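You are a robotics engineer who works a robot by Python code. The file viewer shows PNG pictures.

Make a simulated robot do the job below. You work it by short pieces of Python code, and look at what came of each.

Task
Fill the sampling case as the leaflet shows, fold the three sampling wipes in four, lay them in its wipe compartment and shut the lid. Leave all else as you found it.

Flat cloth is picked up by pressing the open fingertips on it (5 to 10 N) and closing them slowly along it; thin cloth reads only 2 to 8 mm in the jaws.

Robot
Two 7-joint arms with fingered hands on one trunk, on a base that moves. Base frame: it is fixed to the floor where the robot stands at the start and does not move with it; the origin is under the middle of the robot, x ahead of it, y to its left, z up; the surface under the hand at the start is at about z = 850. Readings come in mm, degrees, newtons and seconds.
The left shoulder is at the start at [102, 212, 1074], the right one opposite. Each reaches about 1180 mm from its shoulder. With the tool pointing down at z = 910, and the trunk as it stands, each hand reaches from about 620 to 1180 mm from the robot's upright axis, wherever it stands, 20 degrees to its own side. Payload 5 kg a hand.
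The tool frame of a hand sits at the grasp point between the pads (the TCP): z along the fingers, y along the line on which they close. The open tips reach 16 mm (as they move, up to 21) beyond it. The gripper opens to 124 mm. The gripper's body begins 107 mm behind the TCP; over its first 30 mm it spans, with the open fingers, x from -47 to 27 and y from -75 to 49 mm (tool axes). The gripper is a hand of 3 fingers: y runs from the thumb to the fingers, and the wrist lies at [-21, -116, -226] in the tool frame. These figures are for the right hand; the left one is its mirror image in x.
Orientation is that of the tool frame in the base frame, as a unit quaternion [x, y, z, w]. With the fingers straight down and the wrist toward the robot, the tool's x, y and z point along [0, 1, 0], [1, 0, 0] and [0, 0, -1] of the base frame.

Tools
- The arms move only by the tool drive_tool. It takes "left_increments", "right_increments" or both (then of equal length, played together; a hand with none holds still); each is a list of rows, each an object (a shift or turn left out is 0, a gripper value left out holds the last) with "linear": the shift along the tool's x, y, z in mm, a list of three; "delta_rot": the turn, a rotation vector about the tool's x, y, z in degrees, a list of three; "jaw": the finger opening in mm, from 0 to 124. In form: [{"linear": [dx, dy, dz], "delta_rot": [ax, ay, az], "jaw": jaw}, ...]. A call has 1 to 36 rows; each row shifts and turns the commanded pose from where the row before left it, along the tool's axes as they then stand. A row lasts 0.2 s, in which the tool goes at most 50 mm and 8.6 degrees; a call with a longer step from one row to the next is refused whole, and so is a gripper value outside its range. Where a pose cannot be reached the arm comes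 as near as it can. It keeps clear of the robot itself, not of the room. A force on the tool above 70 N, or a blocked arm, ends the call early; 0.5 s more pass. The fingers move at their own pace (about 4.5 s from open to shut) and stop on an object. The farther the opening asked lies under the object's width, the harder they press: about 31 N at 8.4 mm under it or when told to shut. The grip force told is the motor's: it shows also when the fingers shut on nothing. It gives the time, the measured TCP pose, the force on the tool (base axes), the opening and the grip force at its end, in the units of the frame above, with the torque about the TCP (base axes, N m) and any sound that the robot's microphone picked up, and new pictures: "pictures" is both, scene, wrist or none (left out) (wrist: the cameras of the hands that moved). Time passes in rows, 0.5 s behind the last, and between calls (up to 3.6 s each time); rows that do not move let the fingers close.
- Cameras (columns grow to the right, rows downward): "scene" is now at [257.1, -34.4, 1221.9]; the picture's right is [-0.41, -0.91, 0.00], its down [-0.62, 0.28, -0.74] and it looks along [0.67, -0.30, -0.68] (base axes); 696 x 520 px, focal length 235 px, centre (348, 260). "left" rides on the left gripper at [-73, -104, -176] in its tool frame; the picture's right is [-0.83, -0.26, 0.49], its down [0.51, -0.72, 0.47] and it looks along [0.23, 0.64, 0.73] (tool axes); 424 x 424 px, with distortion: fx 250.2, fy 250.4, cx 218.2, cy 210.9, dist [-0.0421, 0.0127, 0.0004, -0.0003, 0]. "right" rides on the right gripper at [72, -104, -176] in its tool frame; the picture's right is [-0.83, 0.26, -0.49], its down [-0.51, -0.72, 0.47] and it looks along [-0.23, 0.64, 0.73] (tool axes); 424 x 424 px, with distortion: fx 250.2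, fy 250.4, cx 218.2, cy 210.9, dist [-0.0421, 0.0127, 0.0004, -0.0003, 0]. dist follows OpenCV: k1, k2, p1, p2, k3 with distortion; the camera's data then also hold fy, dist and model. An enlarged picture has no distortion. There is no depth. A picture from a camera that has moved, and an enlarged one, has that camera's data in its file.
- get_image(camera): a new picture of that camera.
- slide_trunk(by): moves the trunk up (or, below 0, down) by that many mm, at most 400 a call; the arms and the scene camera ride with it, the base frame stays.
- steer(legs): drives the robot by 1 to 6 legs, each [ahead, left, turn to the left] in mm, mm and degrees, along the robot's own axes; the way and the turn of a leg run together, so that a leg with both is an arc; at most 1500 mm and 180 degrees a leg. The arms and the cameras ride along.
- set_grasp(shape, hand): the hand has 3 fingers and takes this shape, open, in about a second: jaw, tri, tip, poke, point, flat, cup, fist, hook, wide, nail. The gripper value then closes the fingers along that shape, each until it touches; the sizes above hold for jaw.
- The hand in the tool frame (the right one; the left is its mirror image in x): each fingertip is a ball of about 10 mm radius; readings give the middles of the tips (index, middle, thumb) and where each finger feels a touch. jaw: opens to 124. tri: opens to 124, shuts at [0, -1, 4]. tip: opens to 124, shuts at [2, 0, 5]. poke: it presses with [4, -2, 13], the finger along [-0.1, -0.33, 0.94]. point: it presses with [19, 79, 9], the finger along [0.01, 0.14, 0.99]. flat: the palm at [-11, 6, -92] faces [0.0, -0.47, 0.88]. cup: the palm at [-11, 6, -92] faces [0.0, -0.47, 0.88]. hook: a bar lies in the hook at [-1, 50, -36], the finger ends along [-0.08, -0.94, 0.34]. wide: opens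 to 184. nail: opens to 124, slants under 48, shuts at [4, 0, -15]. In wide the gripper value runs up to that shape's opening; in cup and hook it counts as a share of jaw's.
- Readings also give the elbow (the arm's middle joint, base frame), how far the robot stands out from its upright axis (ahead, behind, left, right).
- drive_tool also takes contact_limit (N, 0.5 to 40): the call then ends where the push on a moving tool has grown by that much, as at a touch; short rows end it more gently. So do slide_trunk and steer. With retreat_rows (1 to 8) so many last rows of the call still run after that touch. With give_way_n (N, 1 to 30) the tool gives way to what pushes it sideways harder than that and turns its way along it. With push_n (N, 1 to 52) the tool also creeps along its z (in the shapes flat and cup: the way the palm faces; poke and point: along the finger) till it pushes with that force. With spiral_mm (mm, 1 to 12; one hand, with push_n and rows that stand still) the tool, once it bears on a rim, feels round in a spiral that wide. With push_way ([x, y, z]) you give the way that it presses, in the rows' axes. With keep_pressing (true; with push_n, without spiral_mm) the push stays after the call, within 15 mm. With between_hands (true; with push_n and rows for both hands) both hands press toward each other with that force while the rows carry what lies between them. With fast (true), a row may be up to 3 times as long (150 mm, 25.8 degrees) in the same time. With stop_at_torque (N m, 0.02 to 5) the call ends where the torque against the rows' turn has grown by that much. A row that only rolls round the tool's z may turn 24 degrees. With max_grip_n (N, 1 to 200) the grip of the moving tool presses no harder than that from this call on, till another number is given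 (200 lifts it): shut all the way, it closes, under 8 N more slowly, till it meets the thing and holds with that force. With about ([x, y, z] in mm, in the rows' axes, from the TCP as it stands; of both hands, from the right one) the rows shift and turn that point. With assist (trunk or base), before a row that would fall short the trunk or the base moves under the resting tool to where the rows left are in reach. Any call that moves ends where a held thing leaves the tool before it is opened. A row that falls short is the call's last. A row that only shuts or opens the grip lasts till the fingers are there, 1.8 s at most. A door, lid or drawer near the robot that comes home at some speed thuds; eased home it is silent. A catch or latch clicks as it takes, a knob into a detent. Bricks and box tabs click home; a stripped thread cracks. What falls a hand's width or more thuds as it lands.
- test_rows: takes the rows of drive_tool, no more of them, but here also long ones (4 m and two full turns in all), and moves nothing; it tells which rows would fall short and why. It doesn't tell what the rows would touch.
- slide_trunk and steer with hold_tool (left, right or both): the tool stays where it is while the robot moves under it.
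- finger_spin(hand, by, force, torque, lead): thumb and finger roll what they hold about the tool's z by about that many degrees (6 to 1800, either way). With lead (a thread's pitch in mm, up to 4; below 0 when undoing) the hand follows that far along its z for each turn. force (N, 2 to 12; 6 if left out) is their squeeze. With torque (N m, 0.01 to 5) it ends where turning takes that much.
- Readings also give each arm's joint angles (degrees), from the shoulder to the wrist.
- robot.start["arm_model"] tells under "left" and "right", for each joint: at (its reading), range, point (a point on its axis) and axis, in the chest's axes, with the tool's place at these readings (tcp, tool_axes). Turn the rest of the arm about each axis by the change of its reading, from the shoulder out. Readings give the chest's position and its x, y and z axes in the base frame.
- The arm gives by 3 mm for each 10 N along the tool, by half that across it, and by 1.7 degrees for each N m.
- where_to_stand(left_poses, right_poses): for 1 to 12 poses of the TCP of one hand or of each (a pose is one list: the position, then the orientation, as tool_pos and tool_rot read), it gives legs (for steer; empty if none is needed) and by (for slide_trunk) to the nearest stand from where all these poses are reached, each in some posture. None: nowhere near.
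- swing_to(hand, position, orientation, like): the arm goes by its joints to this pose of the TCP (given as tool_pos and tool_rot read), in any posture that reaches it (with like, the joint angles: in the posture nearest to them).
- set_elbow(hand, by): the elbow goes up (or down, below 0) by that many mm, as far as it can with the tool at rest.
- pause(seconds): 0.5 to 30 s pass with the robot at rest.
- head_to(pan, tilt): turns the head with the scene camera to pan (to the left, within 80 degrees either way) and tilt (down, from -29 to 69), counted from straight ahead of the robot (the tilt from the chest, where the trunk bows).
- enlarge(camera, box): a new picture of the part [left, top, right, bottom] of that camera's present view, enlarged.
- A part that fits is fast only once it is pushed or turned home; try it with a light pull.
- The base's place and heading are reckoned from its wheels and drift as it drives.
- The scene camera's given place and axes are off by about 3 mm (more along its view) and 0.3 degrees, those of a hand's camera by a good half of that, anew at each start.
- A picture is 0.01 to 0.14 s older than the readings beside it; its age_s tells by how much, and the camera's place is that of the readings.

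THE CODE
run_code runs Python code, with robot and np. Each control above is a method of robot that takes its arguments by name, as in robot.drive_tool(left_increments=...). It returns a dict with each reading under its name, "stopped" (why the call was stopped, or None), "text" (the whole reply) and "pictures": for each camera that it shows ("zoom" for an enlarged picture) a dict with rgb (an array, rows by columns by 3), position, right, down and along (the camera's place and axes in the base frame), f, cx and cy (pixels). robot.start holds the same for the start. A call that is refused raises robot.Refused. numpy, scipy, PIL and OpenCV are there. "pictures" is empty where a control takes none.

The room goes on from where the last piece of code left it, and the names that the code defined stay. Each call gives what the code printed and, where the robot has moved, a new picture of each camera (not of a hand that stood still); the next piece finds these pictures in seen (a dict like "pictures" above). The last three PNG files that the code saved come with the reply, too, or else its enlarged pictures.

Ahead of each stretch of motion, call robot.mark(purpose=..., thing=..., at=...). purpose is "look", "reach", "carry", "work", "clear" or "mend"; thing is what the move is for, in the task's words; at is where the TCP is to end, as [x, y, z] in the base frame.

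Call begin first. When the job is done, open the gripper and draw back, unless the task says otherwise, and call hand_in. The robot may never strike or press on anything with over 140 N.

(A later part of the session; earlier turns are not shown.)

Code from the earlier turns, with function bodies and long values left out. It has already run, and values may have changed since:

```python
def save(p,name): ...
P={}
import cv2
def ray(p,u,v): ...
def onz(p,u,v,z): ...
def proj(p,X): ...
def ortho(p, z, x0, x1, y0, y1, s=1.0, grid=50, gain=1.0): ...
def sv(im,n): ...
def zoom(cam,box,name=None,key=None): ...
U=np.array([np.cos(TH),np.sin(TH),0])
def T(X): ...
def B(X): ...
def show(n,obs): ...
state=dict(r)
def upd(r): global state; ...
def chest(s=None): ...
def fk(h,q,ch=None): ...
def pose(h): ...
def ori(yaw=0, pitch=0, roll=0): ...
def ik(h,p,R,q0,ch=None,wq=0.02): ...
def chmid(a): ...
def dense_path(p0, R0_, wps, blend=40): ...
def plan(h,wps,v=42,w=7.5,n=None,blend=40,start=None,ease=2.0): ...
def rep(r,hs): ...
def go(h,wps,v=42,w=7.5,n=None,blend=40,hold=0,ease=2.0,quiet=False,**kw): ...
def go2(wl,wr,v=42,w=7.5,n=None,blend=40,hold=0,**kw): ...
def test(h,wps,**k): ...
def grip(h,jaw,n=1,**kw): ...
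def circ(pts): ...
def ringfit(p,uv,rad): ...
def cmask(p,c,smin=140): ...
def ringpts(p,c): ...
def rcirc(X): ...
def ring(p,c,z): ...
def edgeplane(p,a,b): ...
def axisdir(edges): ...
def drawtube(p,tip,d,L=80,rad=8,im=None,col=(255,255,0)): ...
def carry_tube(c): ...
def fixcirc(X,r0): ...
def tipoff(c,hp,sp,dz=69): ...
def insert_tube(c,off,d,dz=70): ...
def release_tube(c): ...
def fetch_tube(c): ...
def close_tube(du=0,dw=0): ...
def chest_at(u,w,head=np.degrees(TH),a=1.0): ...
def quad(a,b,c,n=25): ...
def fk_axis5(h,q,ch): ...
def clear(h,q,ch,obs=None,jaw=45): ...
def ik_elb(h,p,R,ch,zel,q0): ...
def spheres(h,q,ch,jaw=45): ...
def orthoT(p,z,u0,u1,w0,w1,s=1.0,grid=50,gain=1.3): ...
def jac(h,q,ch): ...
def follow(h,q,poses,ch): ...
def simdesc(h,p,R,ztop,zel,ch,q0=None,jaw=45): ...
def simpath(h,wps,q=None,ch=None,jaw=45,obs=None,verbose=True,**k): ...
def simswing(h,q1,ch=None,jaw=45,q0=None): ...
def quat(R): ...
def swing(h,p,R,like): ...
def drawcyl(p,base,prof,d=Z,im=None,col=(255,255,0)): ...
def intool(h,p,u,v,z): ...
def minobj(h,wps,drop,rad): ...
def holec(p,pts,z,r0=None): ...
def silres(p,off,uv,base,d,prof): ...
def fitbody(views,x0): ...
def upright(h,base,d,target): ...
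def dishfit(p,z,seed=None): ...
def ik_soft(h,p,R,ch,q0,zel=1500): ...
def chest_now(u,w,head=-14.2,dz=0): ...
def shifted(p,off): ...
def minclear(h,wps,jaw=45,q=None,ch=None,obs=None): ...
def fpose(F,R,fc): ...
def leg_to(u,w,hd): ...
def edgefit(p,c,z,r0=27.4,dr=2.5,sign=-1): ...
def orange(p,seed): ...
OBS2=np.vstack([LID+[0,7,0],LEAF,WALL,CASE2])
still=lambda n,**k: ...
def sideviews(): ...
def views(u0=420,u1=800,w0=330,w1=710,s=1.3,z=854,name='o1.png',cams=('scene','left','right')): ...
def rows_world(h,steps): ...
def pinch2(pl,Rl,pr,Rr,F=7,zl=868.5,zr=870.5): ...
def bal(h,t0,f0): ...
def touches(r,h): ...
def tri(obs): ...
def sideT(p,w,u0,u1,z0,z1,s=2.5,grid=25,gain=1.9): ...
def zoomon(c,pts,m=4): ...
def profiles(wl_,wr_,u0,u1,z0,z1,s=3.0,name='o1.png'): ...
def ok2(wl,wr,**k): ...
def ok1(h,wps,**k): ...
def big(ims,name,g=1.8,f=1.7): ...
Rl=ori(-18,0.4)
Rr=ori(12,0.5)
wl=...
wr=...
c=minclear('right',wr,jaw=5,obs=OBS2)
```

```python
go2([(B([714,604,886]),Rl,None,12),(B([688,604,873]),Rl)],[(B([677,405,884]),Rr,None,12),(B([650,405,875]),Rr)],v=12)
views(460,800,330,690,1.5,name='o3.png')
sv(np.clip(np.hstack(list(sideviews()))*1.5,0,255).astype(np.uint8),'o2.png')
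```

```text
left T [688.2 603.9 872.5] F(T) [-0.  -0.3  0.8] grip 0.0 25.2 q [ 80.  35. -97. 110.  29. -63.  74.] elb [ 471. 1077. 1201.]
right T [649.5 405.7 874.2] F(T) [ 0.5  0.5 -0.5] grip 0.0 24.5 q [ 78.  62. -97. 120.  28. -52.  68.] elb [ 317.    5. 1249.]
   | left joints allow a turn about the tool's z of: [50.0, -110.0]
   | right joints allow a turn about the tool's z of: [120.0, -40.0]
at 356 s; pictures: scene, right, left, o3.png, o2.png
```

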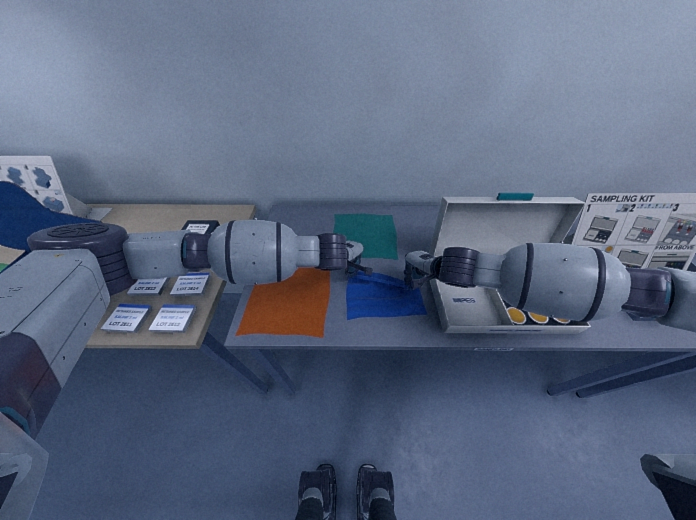

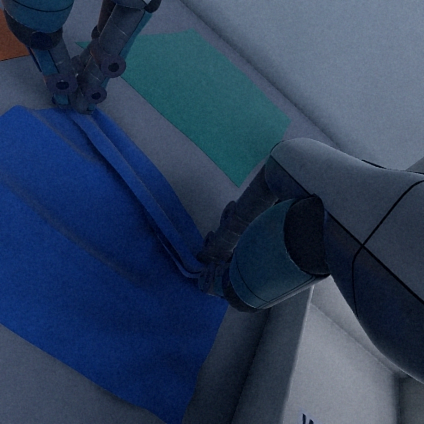

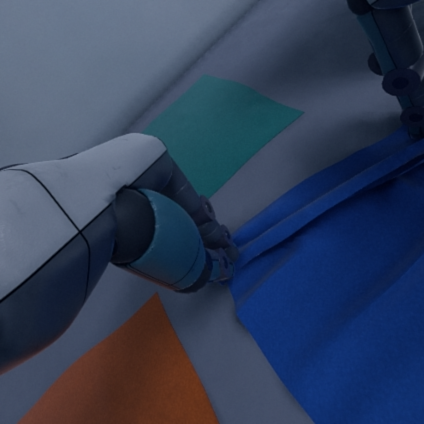

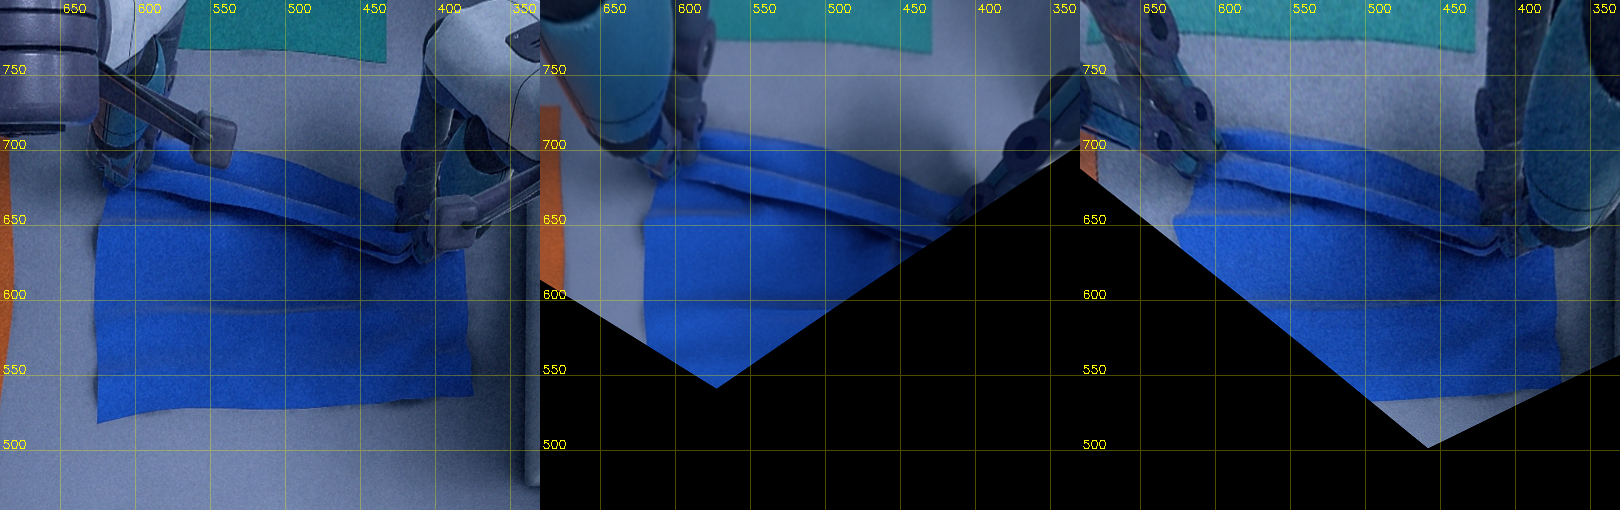

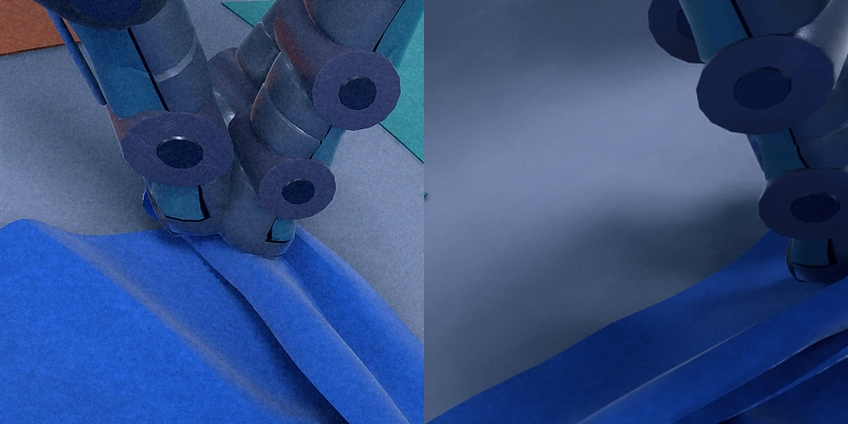

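```python
robot.mark(purpose='clear',thing='blue sampling wipe (smooth the pleats and let go)',at=B([700,504,868]).tolist())
r=upd(robot.drive_tool(left_increments=still(2),right_increments=still(2),push_n=3))
Ll=rows_world('left',[(U*2.8,40 if i==0 else None) for i in range(8)]); Rw=rows_world('right',[(U*5.0,40 if i==0 else None) for i in range(8)])
r=upd(robot.drive_tool(left_increments=Ll,right_increments=Rw,push_n=3)); rep(r,['left','right'])
Rl=ori(-18,0.8); Rr=ori(12,1.0)
robot.mark(purpose='reach',thing='blue sampling wipe (near corners)',at=B([564,500,885]).tolist())
pl=T(pose('left')[0]); pr=T(pose('right')[0])
go2([(B([pl[0],pl[1],905]),None,None,20),(B([575,602,912]),Rl,None,20),(B([561,601,890]),Rl)],[(B([pr[0],pr[1],905]),None,None,20),(B([582,402,912]),Rr,None,20),(B([569,401,892]),Rr)],v=30)
views(460,800,330,690,1.5,name='o3.png')
```

```text
left T [711.4 604.1 867.6] F(T) [-0.1 -0.2  0.3] grip 39.8 0.0 q [ 80.  34. -97. 107.  30. -61.  72.] elb [ 475. 1070. 1200.]
right T [690.  405.7 867.9] F(T) [ 0.5 -0.3  0.3] grip 40.7 0.0 q [ 78.  59. -96. 114.  32. -50.  65.] elb [ 337.   20. 1243.]
   | left joints allow a turn about the tool's z of: [50.0, -120.0]
   | right joints allow a turn about the tool's z of: [120.0, -30.0]
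left T [561.1 601.4 890.4] F(T) [-0.  -0.3  0.2] grip 39.8 0.1 q [ 77.  37. -99. 127.  22. -76.  82.] elb [ 450. 1096. 1184.]
right T [569.6 400.7 892. ] F(T) [ 0.6 -0.  -0.3] grip 40.7 0.1 q [ 74.  68. -96. 131.  22. -56.  73.] elb [ 269.  -20. 1257.]
   | left joints allow a turn about the tool's z of: [60.0, -90.0]
   | right joints allow a turn about the tool's z of: [100.0, -240.0]
at 361 s; pictures: scene, right, left, o3.png
```

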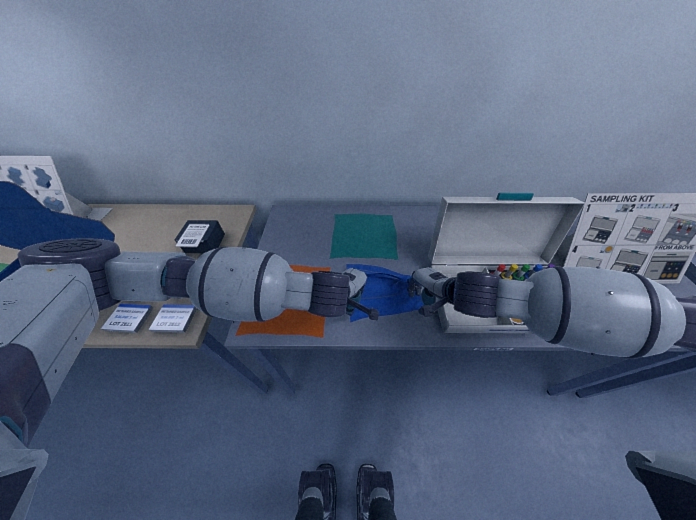

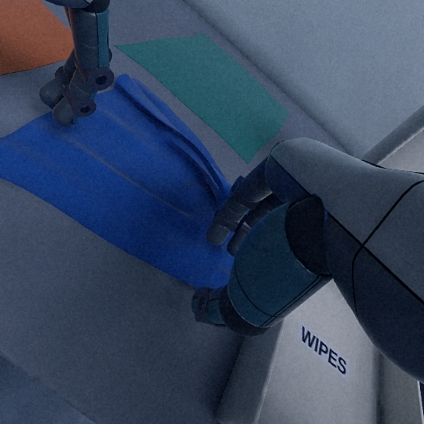

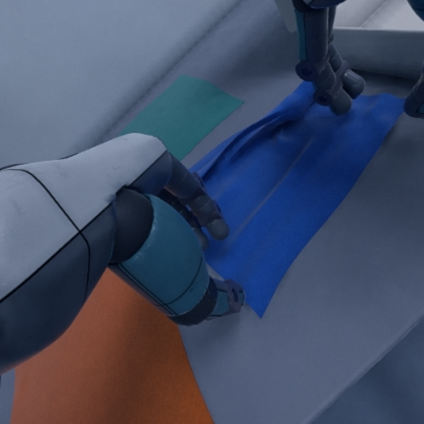

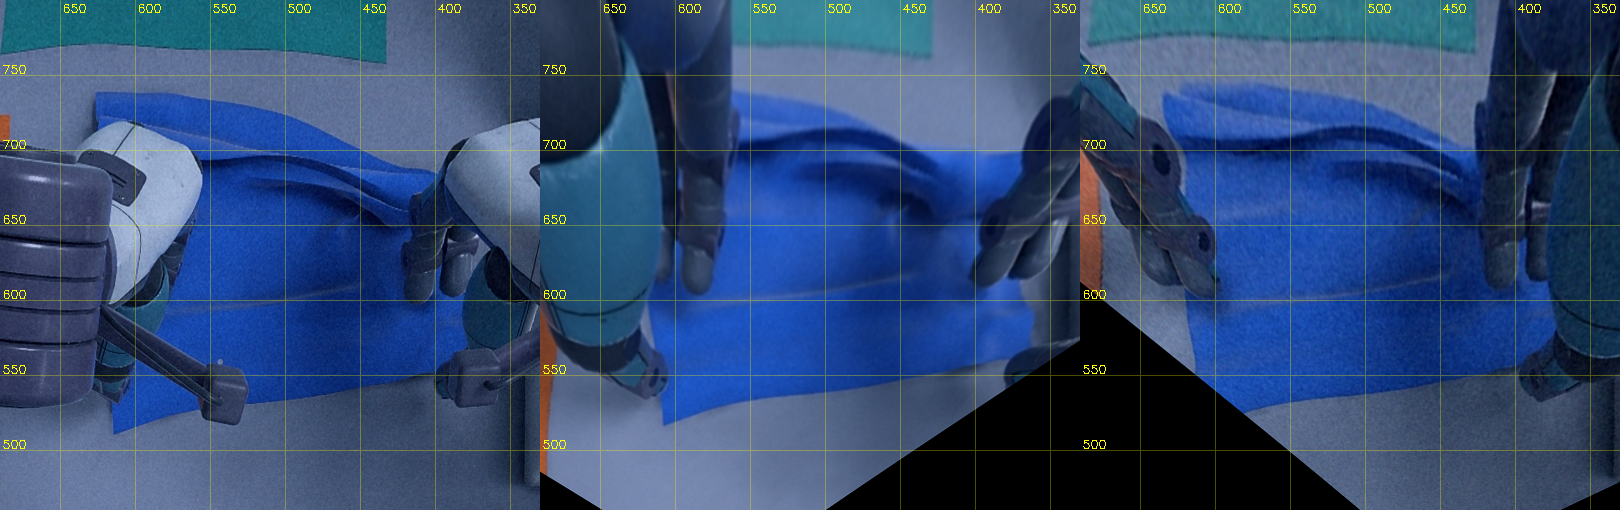

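```python
def press2(pl,Rl,pr,Rr,F=6,zl=871,zr=873):
    global TF0
    go2([(B([*pl,zl+7]),Rl,None,5),(B([*pl,zl]),Rl)],[(B([*pr,zr+7]),Rr,None,5),(B([*pr,zr]),Rr)],v=12,w=5,hold=1)
    TF0={h:(np.array(state[h+'_torque']),np.array(state[h+'_wrist_force'])) for h in ('left','right')}
    r=upd(robot.drive_tool(left_increments=still(5),right_increments=still(5),push_n=F)); rep(r,['left','right'])
    for h in ('left','right'): print(h,bal(h,*TF0[h]),r.get(h+'_touch'),state[h+'_fingertips'])
Rl=ori(-5,0.8); Rr=ori(12,1.0)
wl=[(B([553,592,871]),Rl)]; wr=[(B([595,385,880]),Rr),(B([595,385,868]),Rr)]
c=minclear('right',wr,jaw=40,obs=OBS2)
if c>8 and ok2(wl,wr):
    press2((553,592),Rl,(595,385),Rr)
    a=zoomon('left',[B([510,620,854]),B([600,570,854]),B([510,560,854])]); b=zoomon('right',[B([545,420,854]),B([640,360,854]),B([545,360,854]),B([640,420,854])]); big([a,b],'o1.png')
    sv(np.clip(np.hstack(list(sideviews()))*1.5,0,255).astype(np.uint8),'o2.png')
```

```text
min clear ('ttip', 21) at [595. 385. 871.] end q [ 74.  67. -97. 126.  23. -52.  71.]
left T [553.  591.8 870.9] F(T) [0.1 0.1 0.3] grip 39.8 0.0 q [ 72.  33. -98. 125.  18. -87.  93.] elb [ 453. 1063. 1149.]
right T [594.1 384.9 872.3] F(T) [ 0.4 -0.1 -0.2] grip 40.7 0.0 q [ 73.  68. -96. 126.  23. -52.  70.] elb [ 271.  -17. 1254.]
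   | left joints allow a turn about the tool's z of: [80.0, -70.0]
   | right joints allow a turn about the tool's z of: [110.0, -40.0]
left T [551.9 591.9 865.5] F(T) [0.  0.  6.5] grip 40.3 0.1 q [ 72.  33. -98. 125.  18. -86.  93.] elb [ 451. 1063. 1146.]
right T [594.1 385.7 867.3] F(T) [ 0.2 -0.9  7.6] grip 40.7 0.1 q [ 73.  67. -96. 126.  23. -52.  70.] elb [ 273.  -16. 1251.]
   | left_mean force: [-0.02, -0.06, 3.79]
   | left_touch: [-, -, [-5.7, -34.7, 14.9]]
   | right_mean force: [0.29, -0.4, 3.47]
   | right_touch: [-, -, [4.6, -35.2, 15.8]]
   | left joints allow a turn about the tool's z of: [80.0, -80.0]
   | right joints allow a turn about the tool's z of: [110.0, -40.0]
left (array([  2.8, -41.8]), array([-0.1, -0. , -6.2])) [None, None, [-5.7, -34.7, 14.9]] [[-8.3, 30.4, 5.5], [15.6, 30.1, 5.0], [-0.2, -30.5, 2.4]]
right (array([  5.6, -31.6]), array([-0.7, -0.3, -7.8])) [None, None, [4.6, -35.2, 15.8]] [[9.0, 30.4, 4.7], [-14.4, 29.6, 4.9], [-1.9, -31.6, 3.6]]
at 364 s; pictures: scene, right, left, o1.png, o2.png
```

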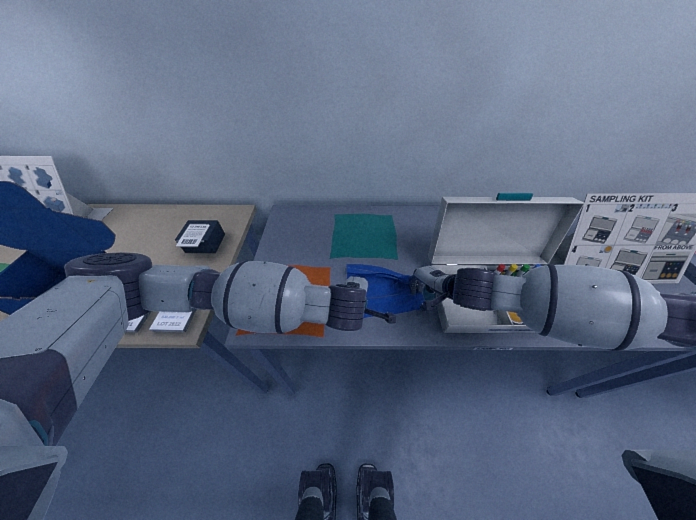

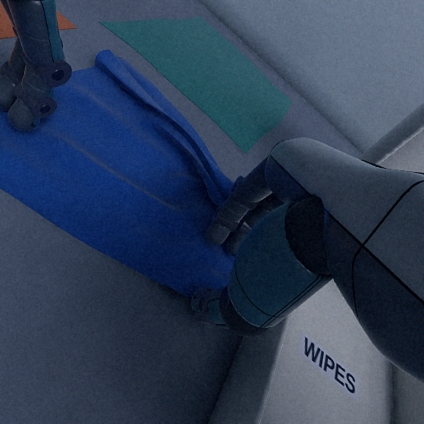

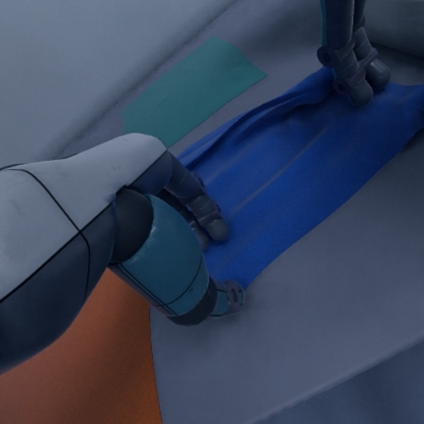

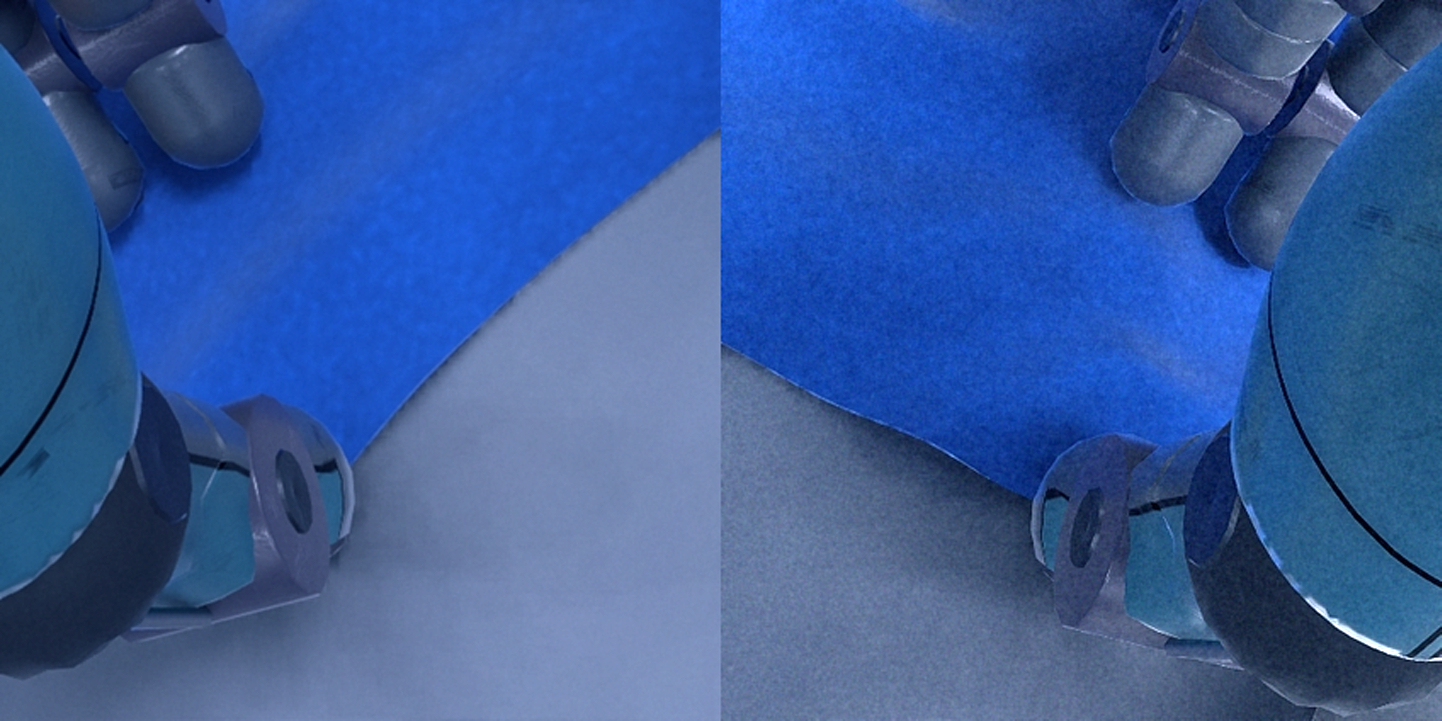

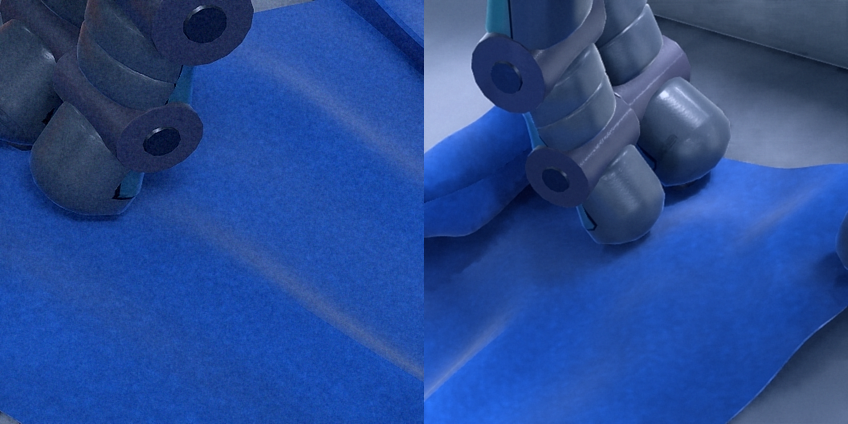

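```python
def tilt2(al,ar,F=6):
    r=upd(robot.drive_tool(left_increments=[{'delta_rot':[al,0,0]}]+still(3),right_increments=[{'delta_rot':[ar,0,0]}]+still(3),push_n=F))
    out={}
    for h in ('left','right'):
        p,R=pose(h); out[h]=bal(h,*TF0[h]); print(h,T(p),'pitch',round(np.degrees(np.arcsin(-R[2,1]))*-1,2),out[h],r.get(h+'_touch'),state[h+'_fingertips'],state[h+'_grip_width'])
    return out
tilt2(1.8,1.4)
```

```text
left [553.5 591.6 865.3] pitch -0.13 (array([ 6.7, 33.8]), array([ 0.7, -0.4, -6.8])) [[-14.1, 31.0, 15.1], None, None] [[-9.7, 29.6, 5.2], [14.5, 29.1, 5.6], [0.3, -30.4, 3.6]] 39.4
right [594.3 386.1 867.2] pitch -0.0 (array([0.2, 2.3]), array([-0.7,  0.3, -6.5])) [None, None, [5.2, -36.5, 15.4]] [[10.0, 29.3, 4.1], [-15.3, 28.6, 5.1], [0.1, -31.2, 4.7]] 40.5
at 366 s; pictures: scene
```

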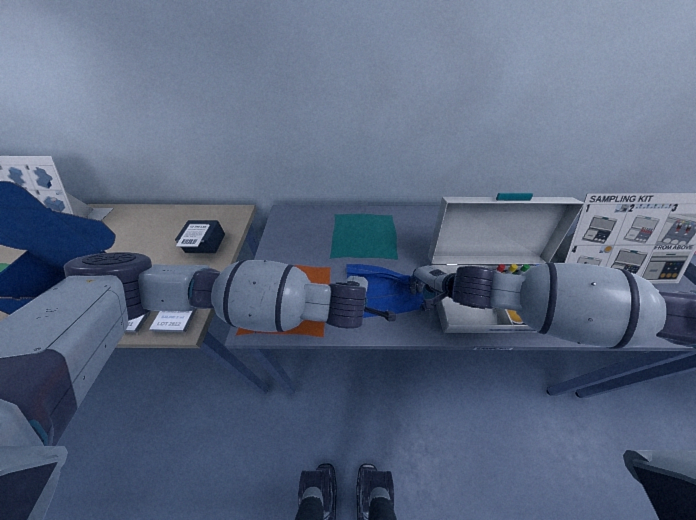

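```python
o=tilt2(-0.8,0)
if abs(o['left'][0][1])<18 and abs(o['right'][0][1])<18:
    robot.mark(purpose='work',thing='blue sampling wipe (pinch the near corners)',at=B([574,489,866]).tolist())
    rows=[{'jaw':0.0}]+still(3)
    r=upd(robot.drive_tool(left_increments=rows,right_increments=rows,push_n=6,max_grip_n=25)); rep(r,['left','right'])
    for h in ('left','right'): print(h,bal(h,*TF0[h]),r.get(h+'_touch'),state[h+'_fingertips'])
    a=zoomon('left',[B([520,620,854]),B([590,560,854]),B([520,560,854])]); b=zoomon('right',[B([555,420,854]),B([630,360,854]),B([555,360,854]),B([630,420,854])]); big([a,b],'o1.png')
    sv(np.clip(np.hstack(list(sideviews()))*1.5,0,255).astype(np.uint8),'o2.png')
```

```text
left [553.3 591.4 865.3] pitch 0.03 (array([13.7,  9.3]), array([ 0.2, -0.5, -6.5])) [None, None, [-4.2, -36.5, 16.5]] [[-8.5, 31.0, 5.1], [14.5, 29.1, 5.6], [0.3, -30.4, 3.6]] 40.0
right [594.3 385.9 867.5] pitch 0.0 (array([ 3.3, 26. ]), array([ 1. ,  0.4, -5.5])) None [[10.0, 29.3, 4.1], [-15.1, 30.4, 4.8], [0.1, -31.2, 4.7]] 39.6
at 367 s; pictures: scene
```

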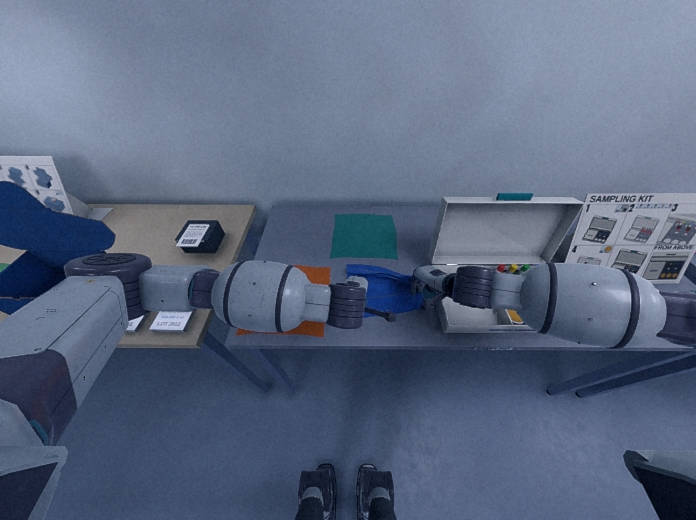

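```python
robot.mark(purpose='work',thing='blue sampling wipe (pinch the near corners)',at=B([574,489,866]).tolist())
rows=[{'jaw':0.0}]+still(3)
r=upd(robot.drive_tool(left_increments=still(2)+rows,right_increments=[{'delta_rot':[-0.4,0,0]}]+still(1)+rows,push_n=8,max_grip_n=25)); rep(r,['left','right'])
for h in ('left','right'): print(h,bal(h,*TF0[h]),r.get(h+'_touch'),state[h+'_fingertips'])
a=zoomon('left',[B([520,620,854]),B([590,560,854]),B([520,560,854])]); b=zoomon('right',[B([555,420,854]),B([630,360,854]),B([555,360,854]),B([630,420,854])]); big([a,b],'o1.png')
sv(np.clip(np.hstack(list(sideviews()))*1.5,0,255).astype(np.uint8),'o2.png')
```

```text
left T [552.4 591.3 866.2] F(T) [-0.2 -0.   8.5] grip 0.0 25.1 q [ 72.  33. -98. 125.  19. -86.  93.] elb [ 450. 1064. 1146.]
right T [594.  385.6 866.2] F(T) [ 0.1 -0.3  7.4] grip 0.0 24.9 q [ 73.  67. -96. 125.  24. -52.  70.] elb [ 275.  -15. 1251.]
   | left_mean force: [-1.35, 0.2, 8.01]
   | left_touch: [-, -, [-1.8, -18.1, 16.6]]
   | right_mean force: [-1.11, 0.38, 7.6]
   | left joints allow a turn about the tool's z of: [80.0, -80.0]
   | right joints allow a turn about the tool's z of: [110.0, -40.0]
left (array([  1.8, -14.1]), array([-0.2, -0.3, -8.2])) [None, None, [-1.8, -18.1, 16.6]] [[-8.6, 2.6, 4.9], [15.6, 0.5, 3.9], [1.9, -11.2, 5.9]]
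right (array([1.6, 2.1]), array([-0.1, -0.4, -7.6])) None [[11.3, 0.9, 3.8], [-14.9, 0.8, 3.9], [-2.7, -2.9, 1.7]]
at 371 s; pictures: scene, right, left, o1.png, o2.png
```

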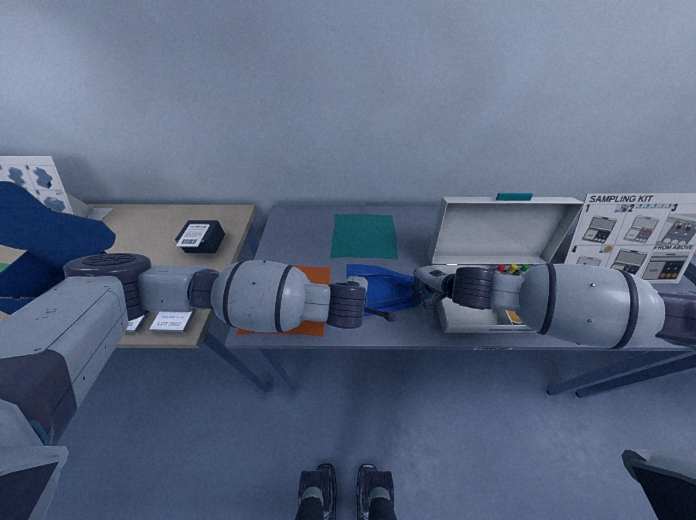

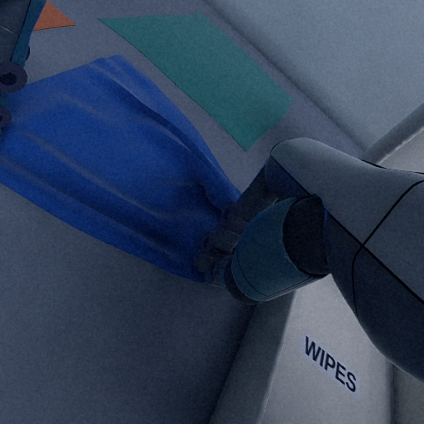

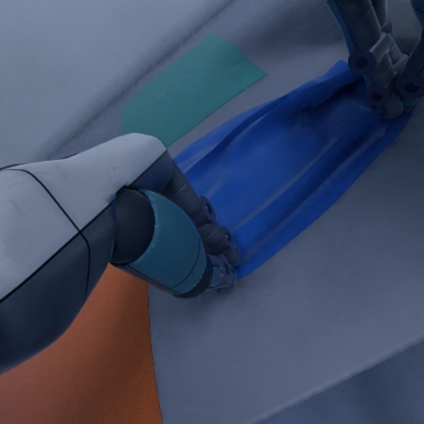

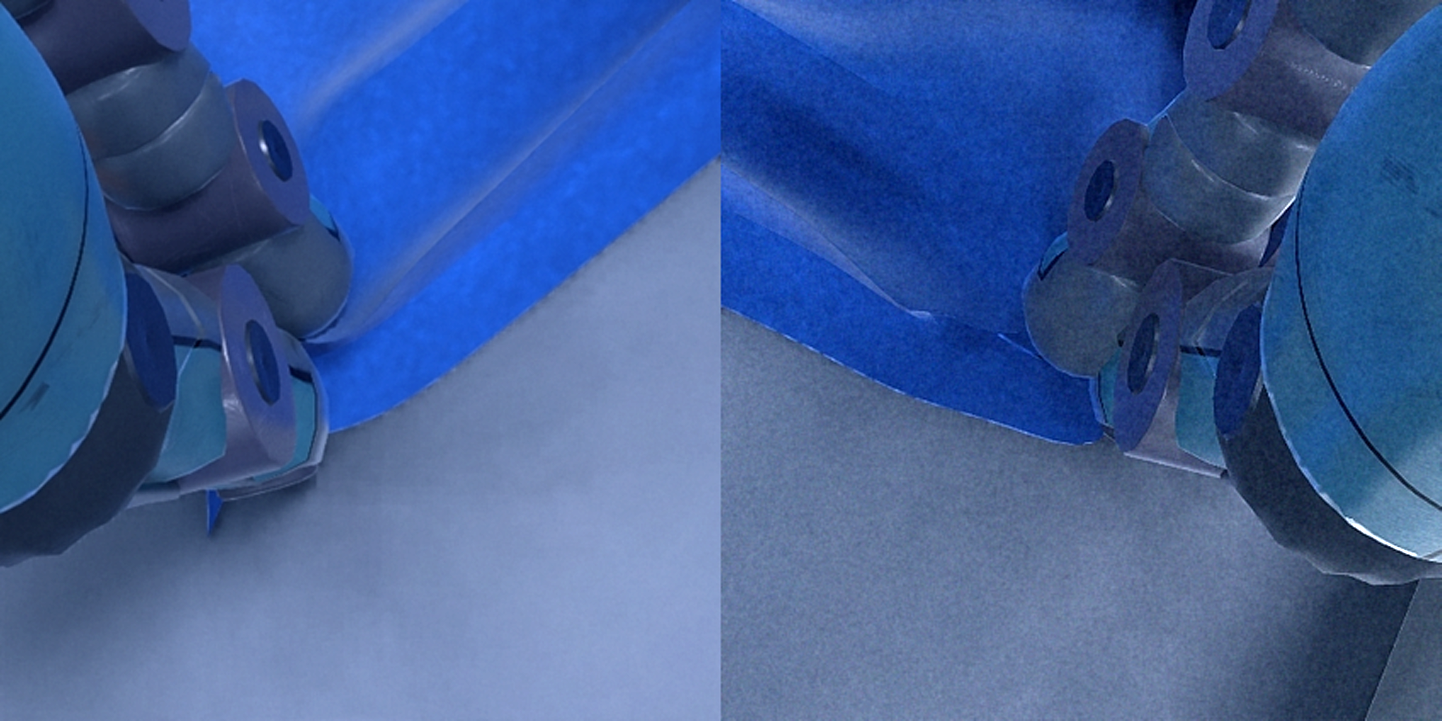

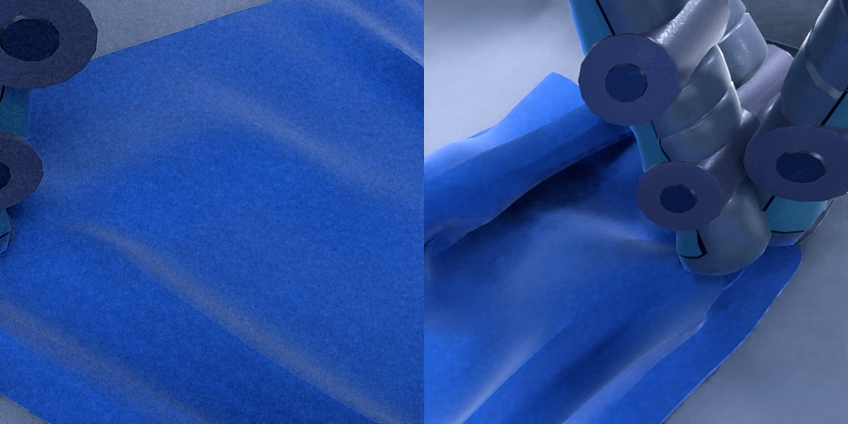

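```python
robot.mark(purpose='work',thing='blue sampling wipe (first fold)',at=B([560,509,1110]).tolist())
go2([(B([555,593,905]),None)],[(B([592,387,905]),None)],v=14)
if state['left_grip_force']>15 and state['right_grip_force']>15:
    Rl=ori(-14,-6); Rr=ori(12,-6)
    wl=[(B([575,606,1000]),Rl,None,50),(B([556,614,1112]),Rl)]; wr=[(B([585,397,1000]),Rr,None,50),(B([556,404,1112]),Rr)]
    if ok2(wl,wr,v=30): go2(wl,wr,v=30,hold=2)
a=zoomon('left',[B([560,640,1100]),B([560,370,850]),B([560,640,850])]); b=zoomon('right',[B([560,370,1100]),B([560,370,850]),B([560,640,850])]); big([a,b],'o1.png')
c=zoomon('scene',[B([560,660,1130]),B([560,350,1130]),B([520,370,850]),B([520,640,850])]); P['hang']=c; sv(np.clip(c['rgb']*1.6,0,255).astype(np.uint8),'o2.png')
```

```text
left T [555.8 593.7 900.7] F(T) [-0.1 -0.1  0. ] grip 0.0 25.0 q [ 74.  34. -96. 127.  22. -88.  92.] elb [ 457. 1067. 1162.]
right T [593.1 386.3 900.1] F(T) [ 0.  -0.1 -0.3] grip 0.0 2.6 q [ 75.  68. -94. 128.  28. -55.  68.] elb [ 269.  -21. 1263.]
   | left joints allow a turn about the tool's z of: [80.0, -70.0]
   | right joints allow a turn about the tool's z of: [110.0, -230.0]
at 373 s; pictures: scene, right, left, o1.png, o2.png
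```

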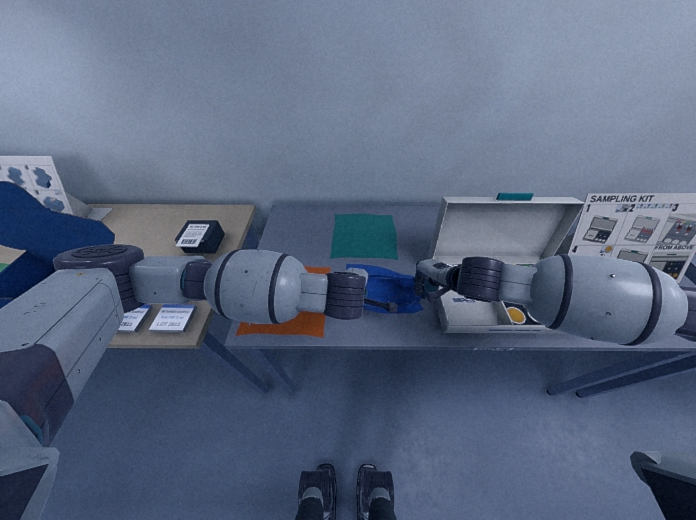

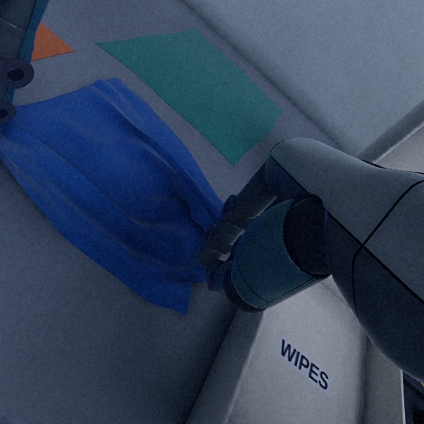

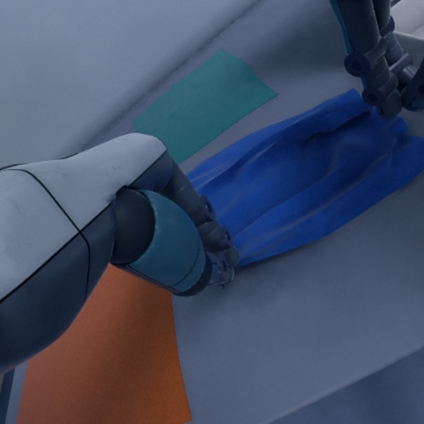

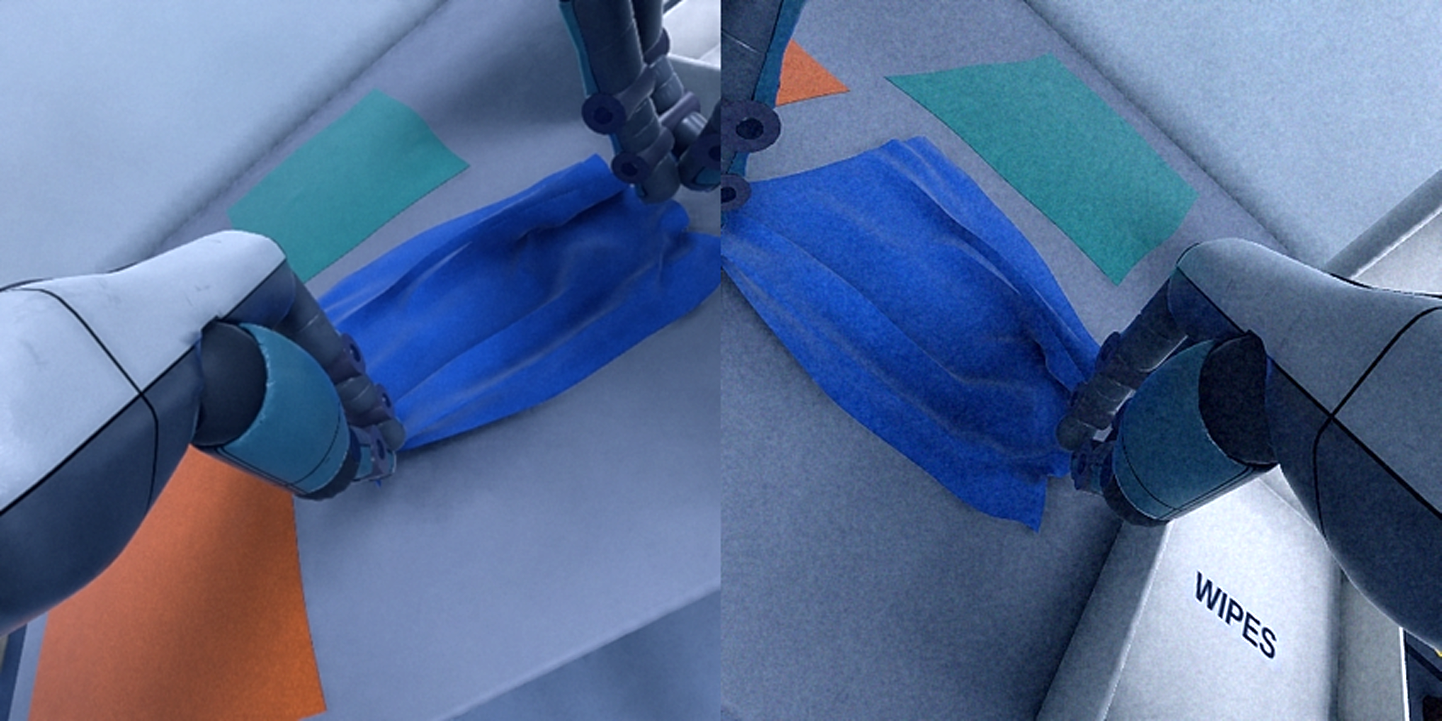

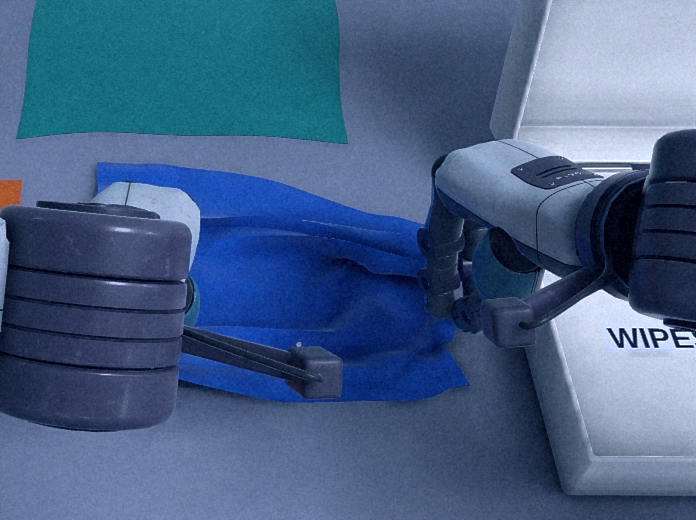

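```python
views(500,760,320,660,1.6,name='o3.png')
print(state['left_fingertips'],state['right_fingertips'])
```

```text
[[-9.5, 0.6, 4.1], [15.9, 1.0, 5.2], [2.3, -8.0, 3.7]] [[10.4, 5.8, 4.8], [-17.0, 6.9, 5.3], [-2.4, -6.5, 1.4]]
at 373 s; pictures: o3.png
```

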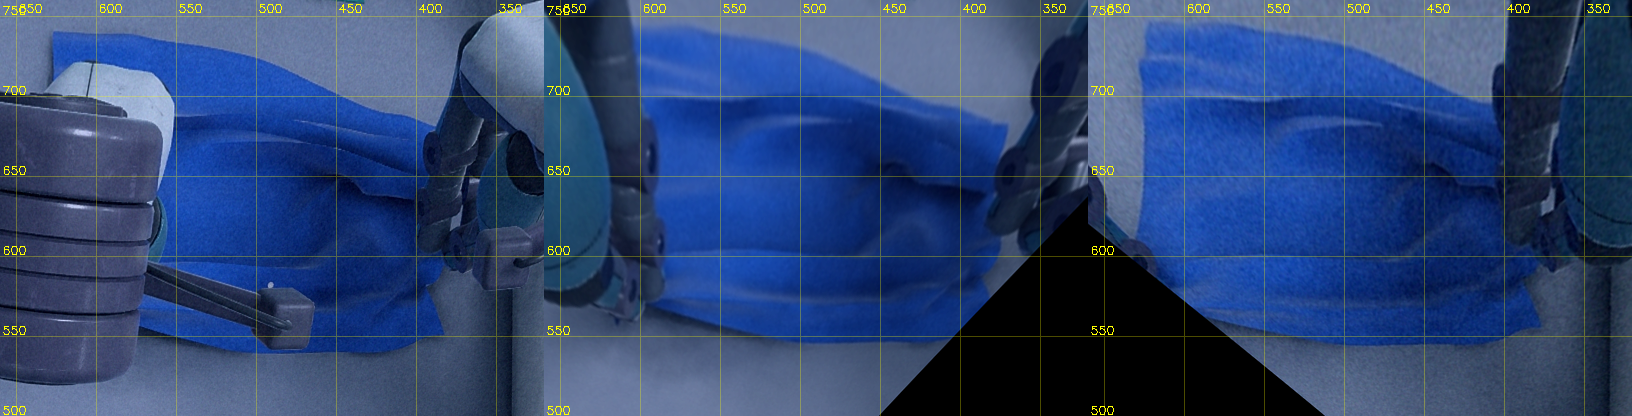

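```python
robot.mark(purpose='mend',thing='blue sampling wipe (near-right corner, missed pinch)',at=B([587,404,867]).tolist())
Rr=ori(10,0.3)
r=go('right',[(B([588,402,890]),Rr,42,6),(B([587,404,874]),Rr)],v=6,n=7,hold=1)
TF0['right']=(np.array(state['right_torque']),np.array(state['right_wrist_force']))
r=upd(robot.drive_tool(right_increments=still(6),push_n=7)); rep(r,['right']); print(bal('right',*TF0['right']),touches(r,'right'),state['right_fingertips'])
b=zoomon('right',[B([540,440,854]),B([630,370,854]),B([540,370,854]),B([630,440,854])]); a=zoomon('left',[B([540,440,854]),B([630,370,854]),B([540,370,854]),B([630,440,854])]); big([a,b],'o1.png')
```

```text
right T [586.7 404.2 874.9] F(T) [ 0.1 -0.2 -0.2] grip 42.2 0.0 q [ 73.  66. -95. 128.  23. -57.  73.] elb [ 284.  -10. 1245.]
   | right joints allow a turn about the tool's z of: [110.0, -50.0]
right T [586.7 404.2 866.9] F(T) [-0.3 -1.2  7.5] grip 42.9 0.1 q [ 72.  65. -95. 127.  22. -56.  73.] elb [ 284.   -9. 1240.]
   | left_mean force: [-0.03, -0.19, 0.07]
   | right_mean force: [0.12, -0.55, 4.0]
   | right_touch: [[12.6, 32.1, 15.4], -, [4.7, -35.9, 16.8]]
   | right joints allow a turn about the tool's z of: [110.0, -50.0]
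(array([ 5.7, -0.3]), array([-0.9, -0.6, -7.7])) [[12.6, 32.1, 15.4], None, [4.7, -35.9, 16.8]] [[8.0, 30.9, 5.2], [-14.9, 30.3, 5.1], [0.6, -32.4, 3.3]]
at 377 s; pictures: scene, right, o1.png
```

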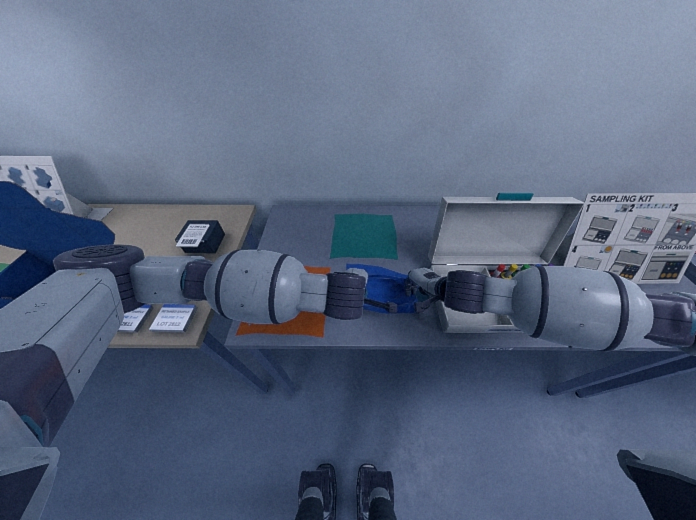

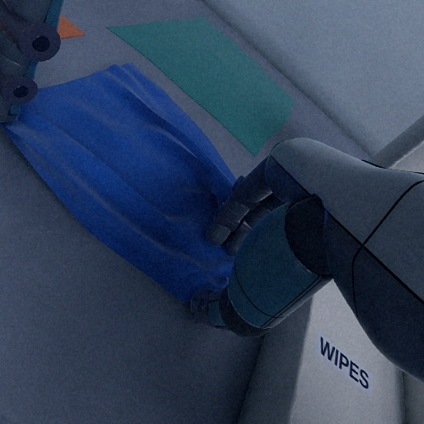

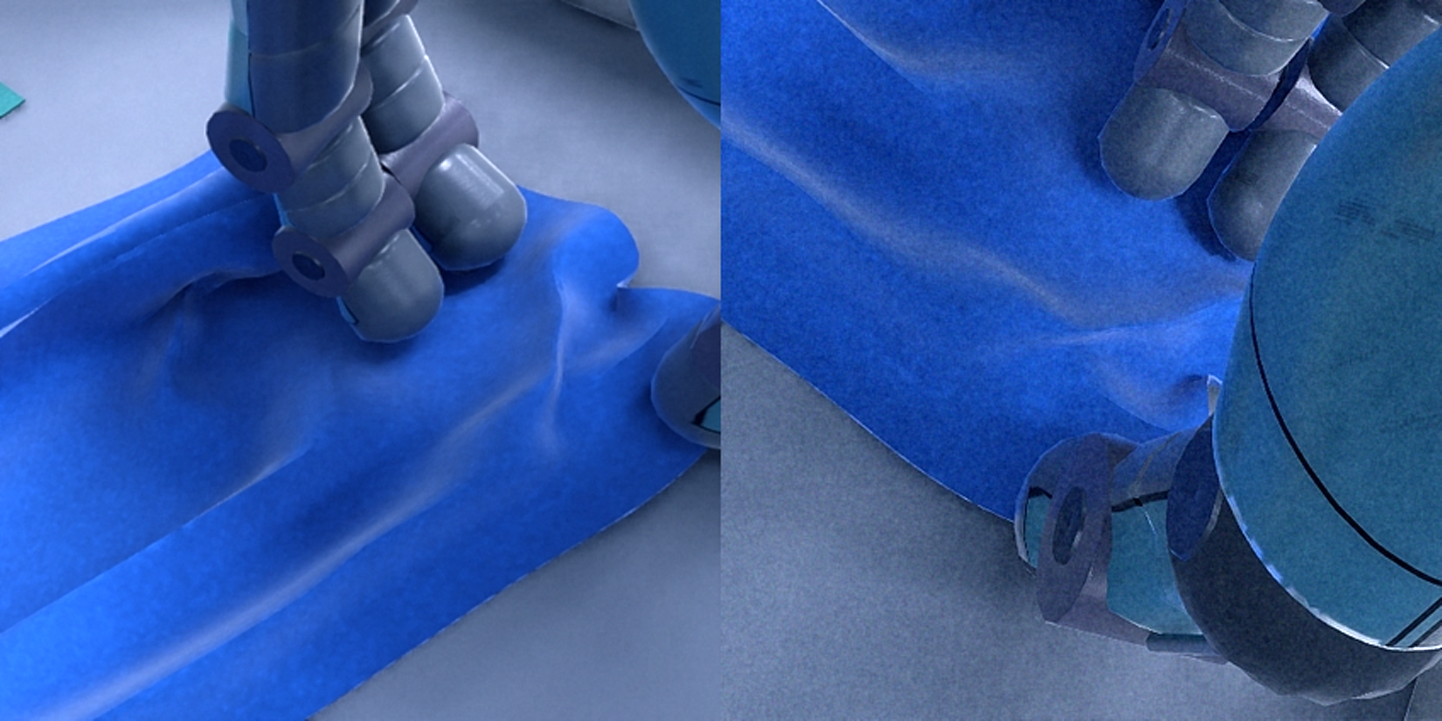

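```python
r=upd(robot.drive_tool(right_increments=[{'delta_rot':[-0.4,0,0]},{'jaw':0.0}]+still(3),push_n=6,max_grip_n=25)); rep(r,['right']); print(bal('right',*TF0['right']),touches(r,'right'),state['right_fingertips'])
robot.mark(purpose='work',thing='blue sampling wipe (first fold)',at=B([560,509,1110]).tolist())
go('right',[(B([585,402,904]),None)],v=14); print(state['right_fingertips'])
if state['left_grip_force']>15 and state['right_grip_force']>15:
    Rl=ori(-14,-6); Rr=ori(12,-6)
    wl=[(B([575,603,1000]),Rl,None,50),(B([556,611,1112]),Rl)]; wr=[(B([582,406,1000]),Rr,None,50),(B([556,408,1104]),Rr)]
    if ok2(wl,wr,v=30): go2(wl,wr,v=30,hold=2)
a=zoomon('left',[B([560,640,1100]),B([560,370,850]),B([560,640,850])]); b=zoomon('right',[B([560,370,1100]),B([560,370,850]),B([560,640,850])]); big([a,b],'o1.png'); P['hl']=a; P['hr']=b
c=zoomon('scene',[B([560,660,1130]),B([560,350,1130]),B([520,370,850]),B([520,640,850])]); P['hang']=c; sv(np.clip(c['rgb']*1.6,0,255).astype(np.uint8),'o2.png')
```

```text
right T [586.2 404.3 868.1] F(T) [-0.7 -0.7  5. ] grip 0.0 25.0 q [ 71.  65. -95. 127.  22. -56.  73.] elb [ 283.   -9. 1240.]
   | left_mean force: [-0.05, -0.23, 0.03]
   | right_mean force: [-0.12, 0.14, 5.34]
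   | right_touch: [-, -, [2.9, -16.4, 17.2]]
   | right joints allow a turn about the tool's z of: [110.0, -50.0]
(array([ -6.2, -22. ]), array([-0.4, -0.8, -5.2])) [None, None, [2.9, -16.4, 17.2]] [[10.0, 2.1, 5.8], [-15.6, 1.5, 4.9], [-1.0, -10.9, 5.1]]
right T [585.5 401.1 901.7] F(T) [ 0.2  0.  -0.5] grip 0.0 24.6 q [ 73.  67. -93. 130.  25. -58.  71.] elb [ 274.  -17. 1254.]
   | right joints allow a turn about the tool's z of: [100.0, -240.0]
[[10.0, 2.1, 5.8], [-15.6, 1.5, 4.9], [-1.0, -10.9, 5.1]]
left T [ 555.3  609.6 1111.8] F(T) [ 0.2 -0.6  0.1] grip 0.0 24.6 q [ 92.  37. -81. 134.  55. -93.  80.] elb [ 487. 1091. 1292.]
right T [ 557.3  407.6 1104.4] F(T) [ 0.4  0.1 -0.3] grip 0.0 25.2 q [ 93.  70. -83. 139.  61. -75.  60.] elb [ 275.  -29. 1333.]
   | left_mean force: [-0.08, -0.49, 0.22]
   | right_mean force: [0.26, 0.15, -0.3]
   | left joints allow a turn about the tool's z of: [250.0, -90.0]
   | right joints allow a turn about the tool's z of: [100.0, -230.0]
at 385 s; pictures: scene, right, left, o1.png, o2.png
```

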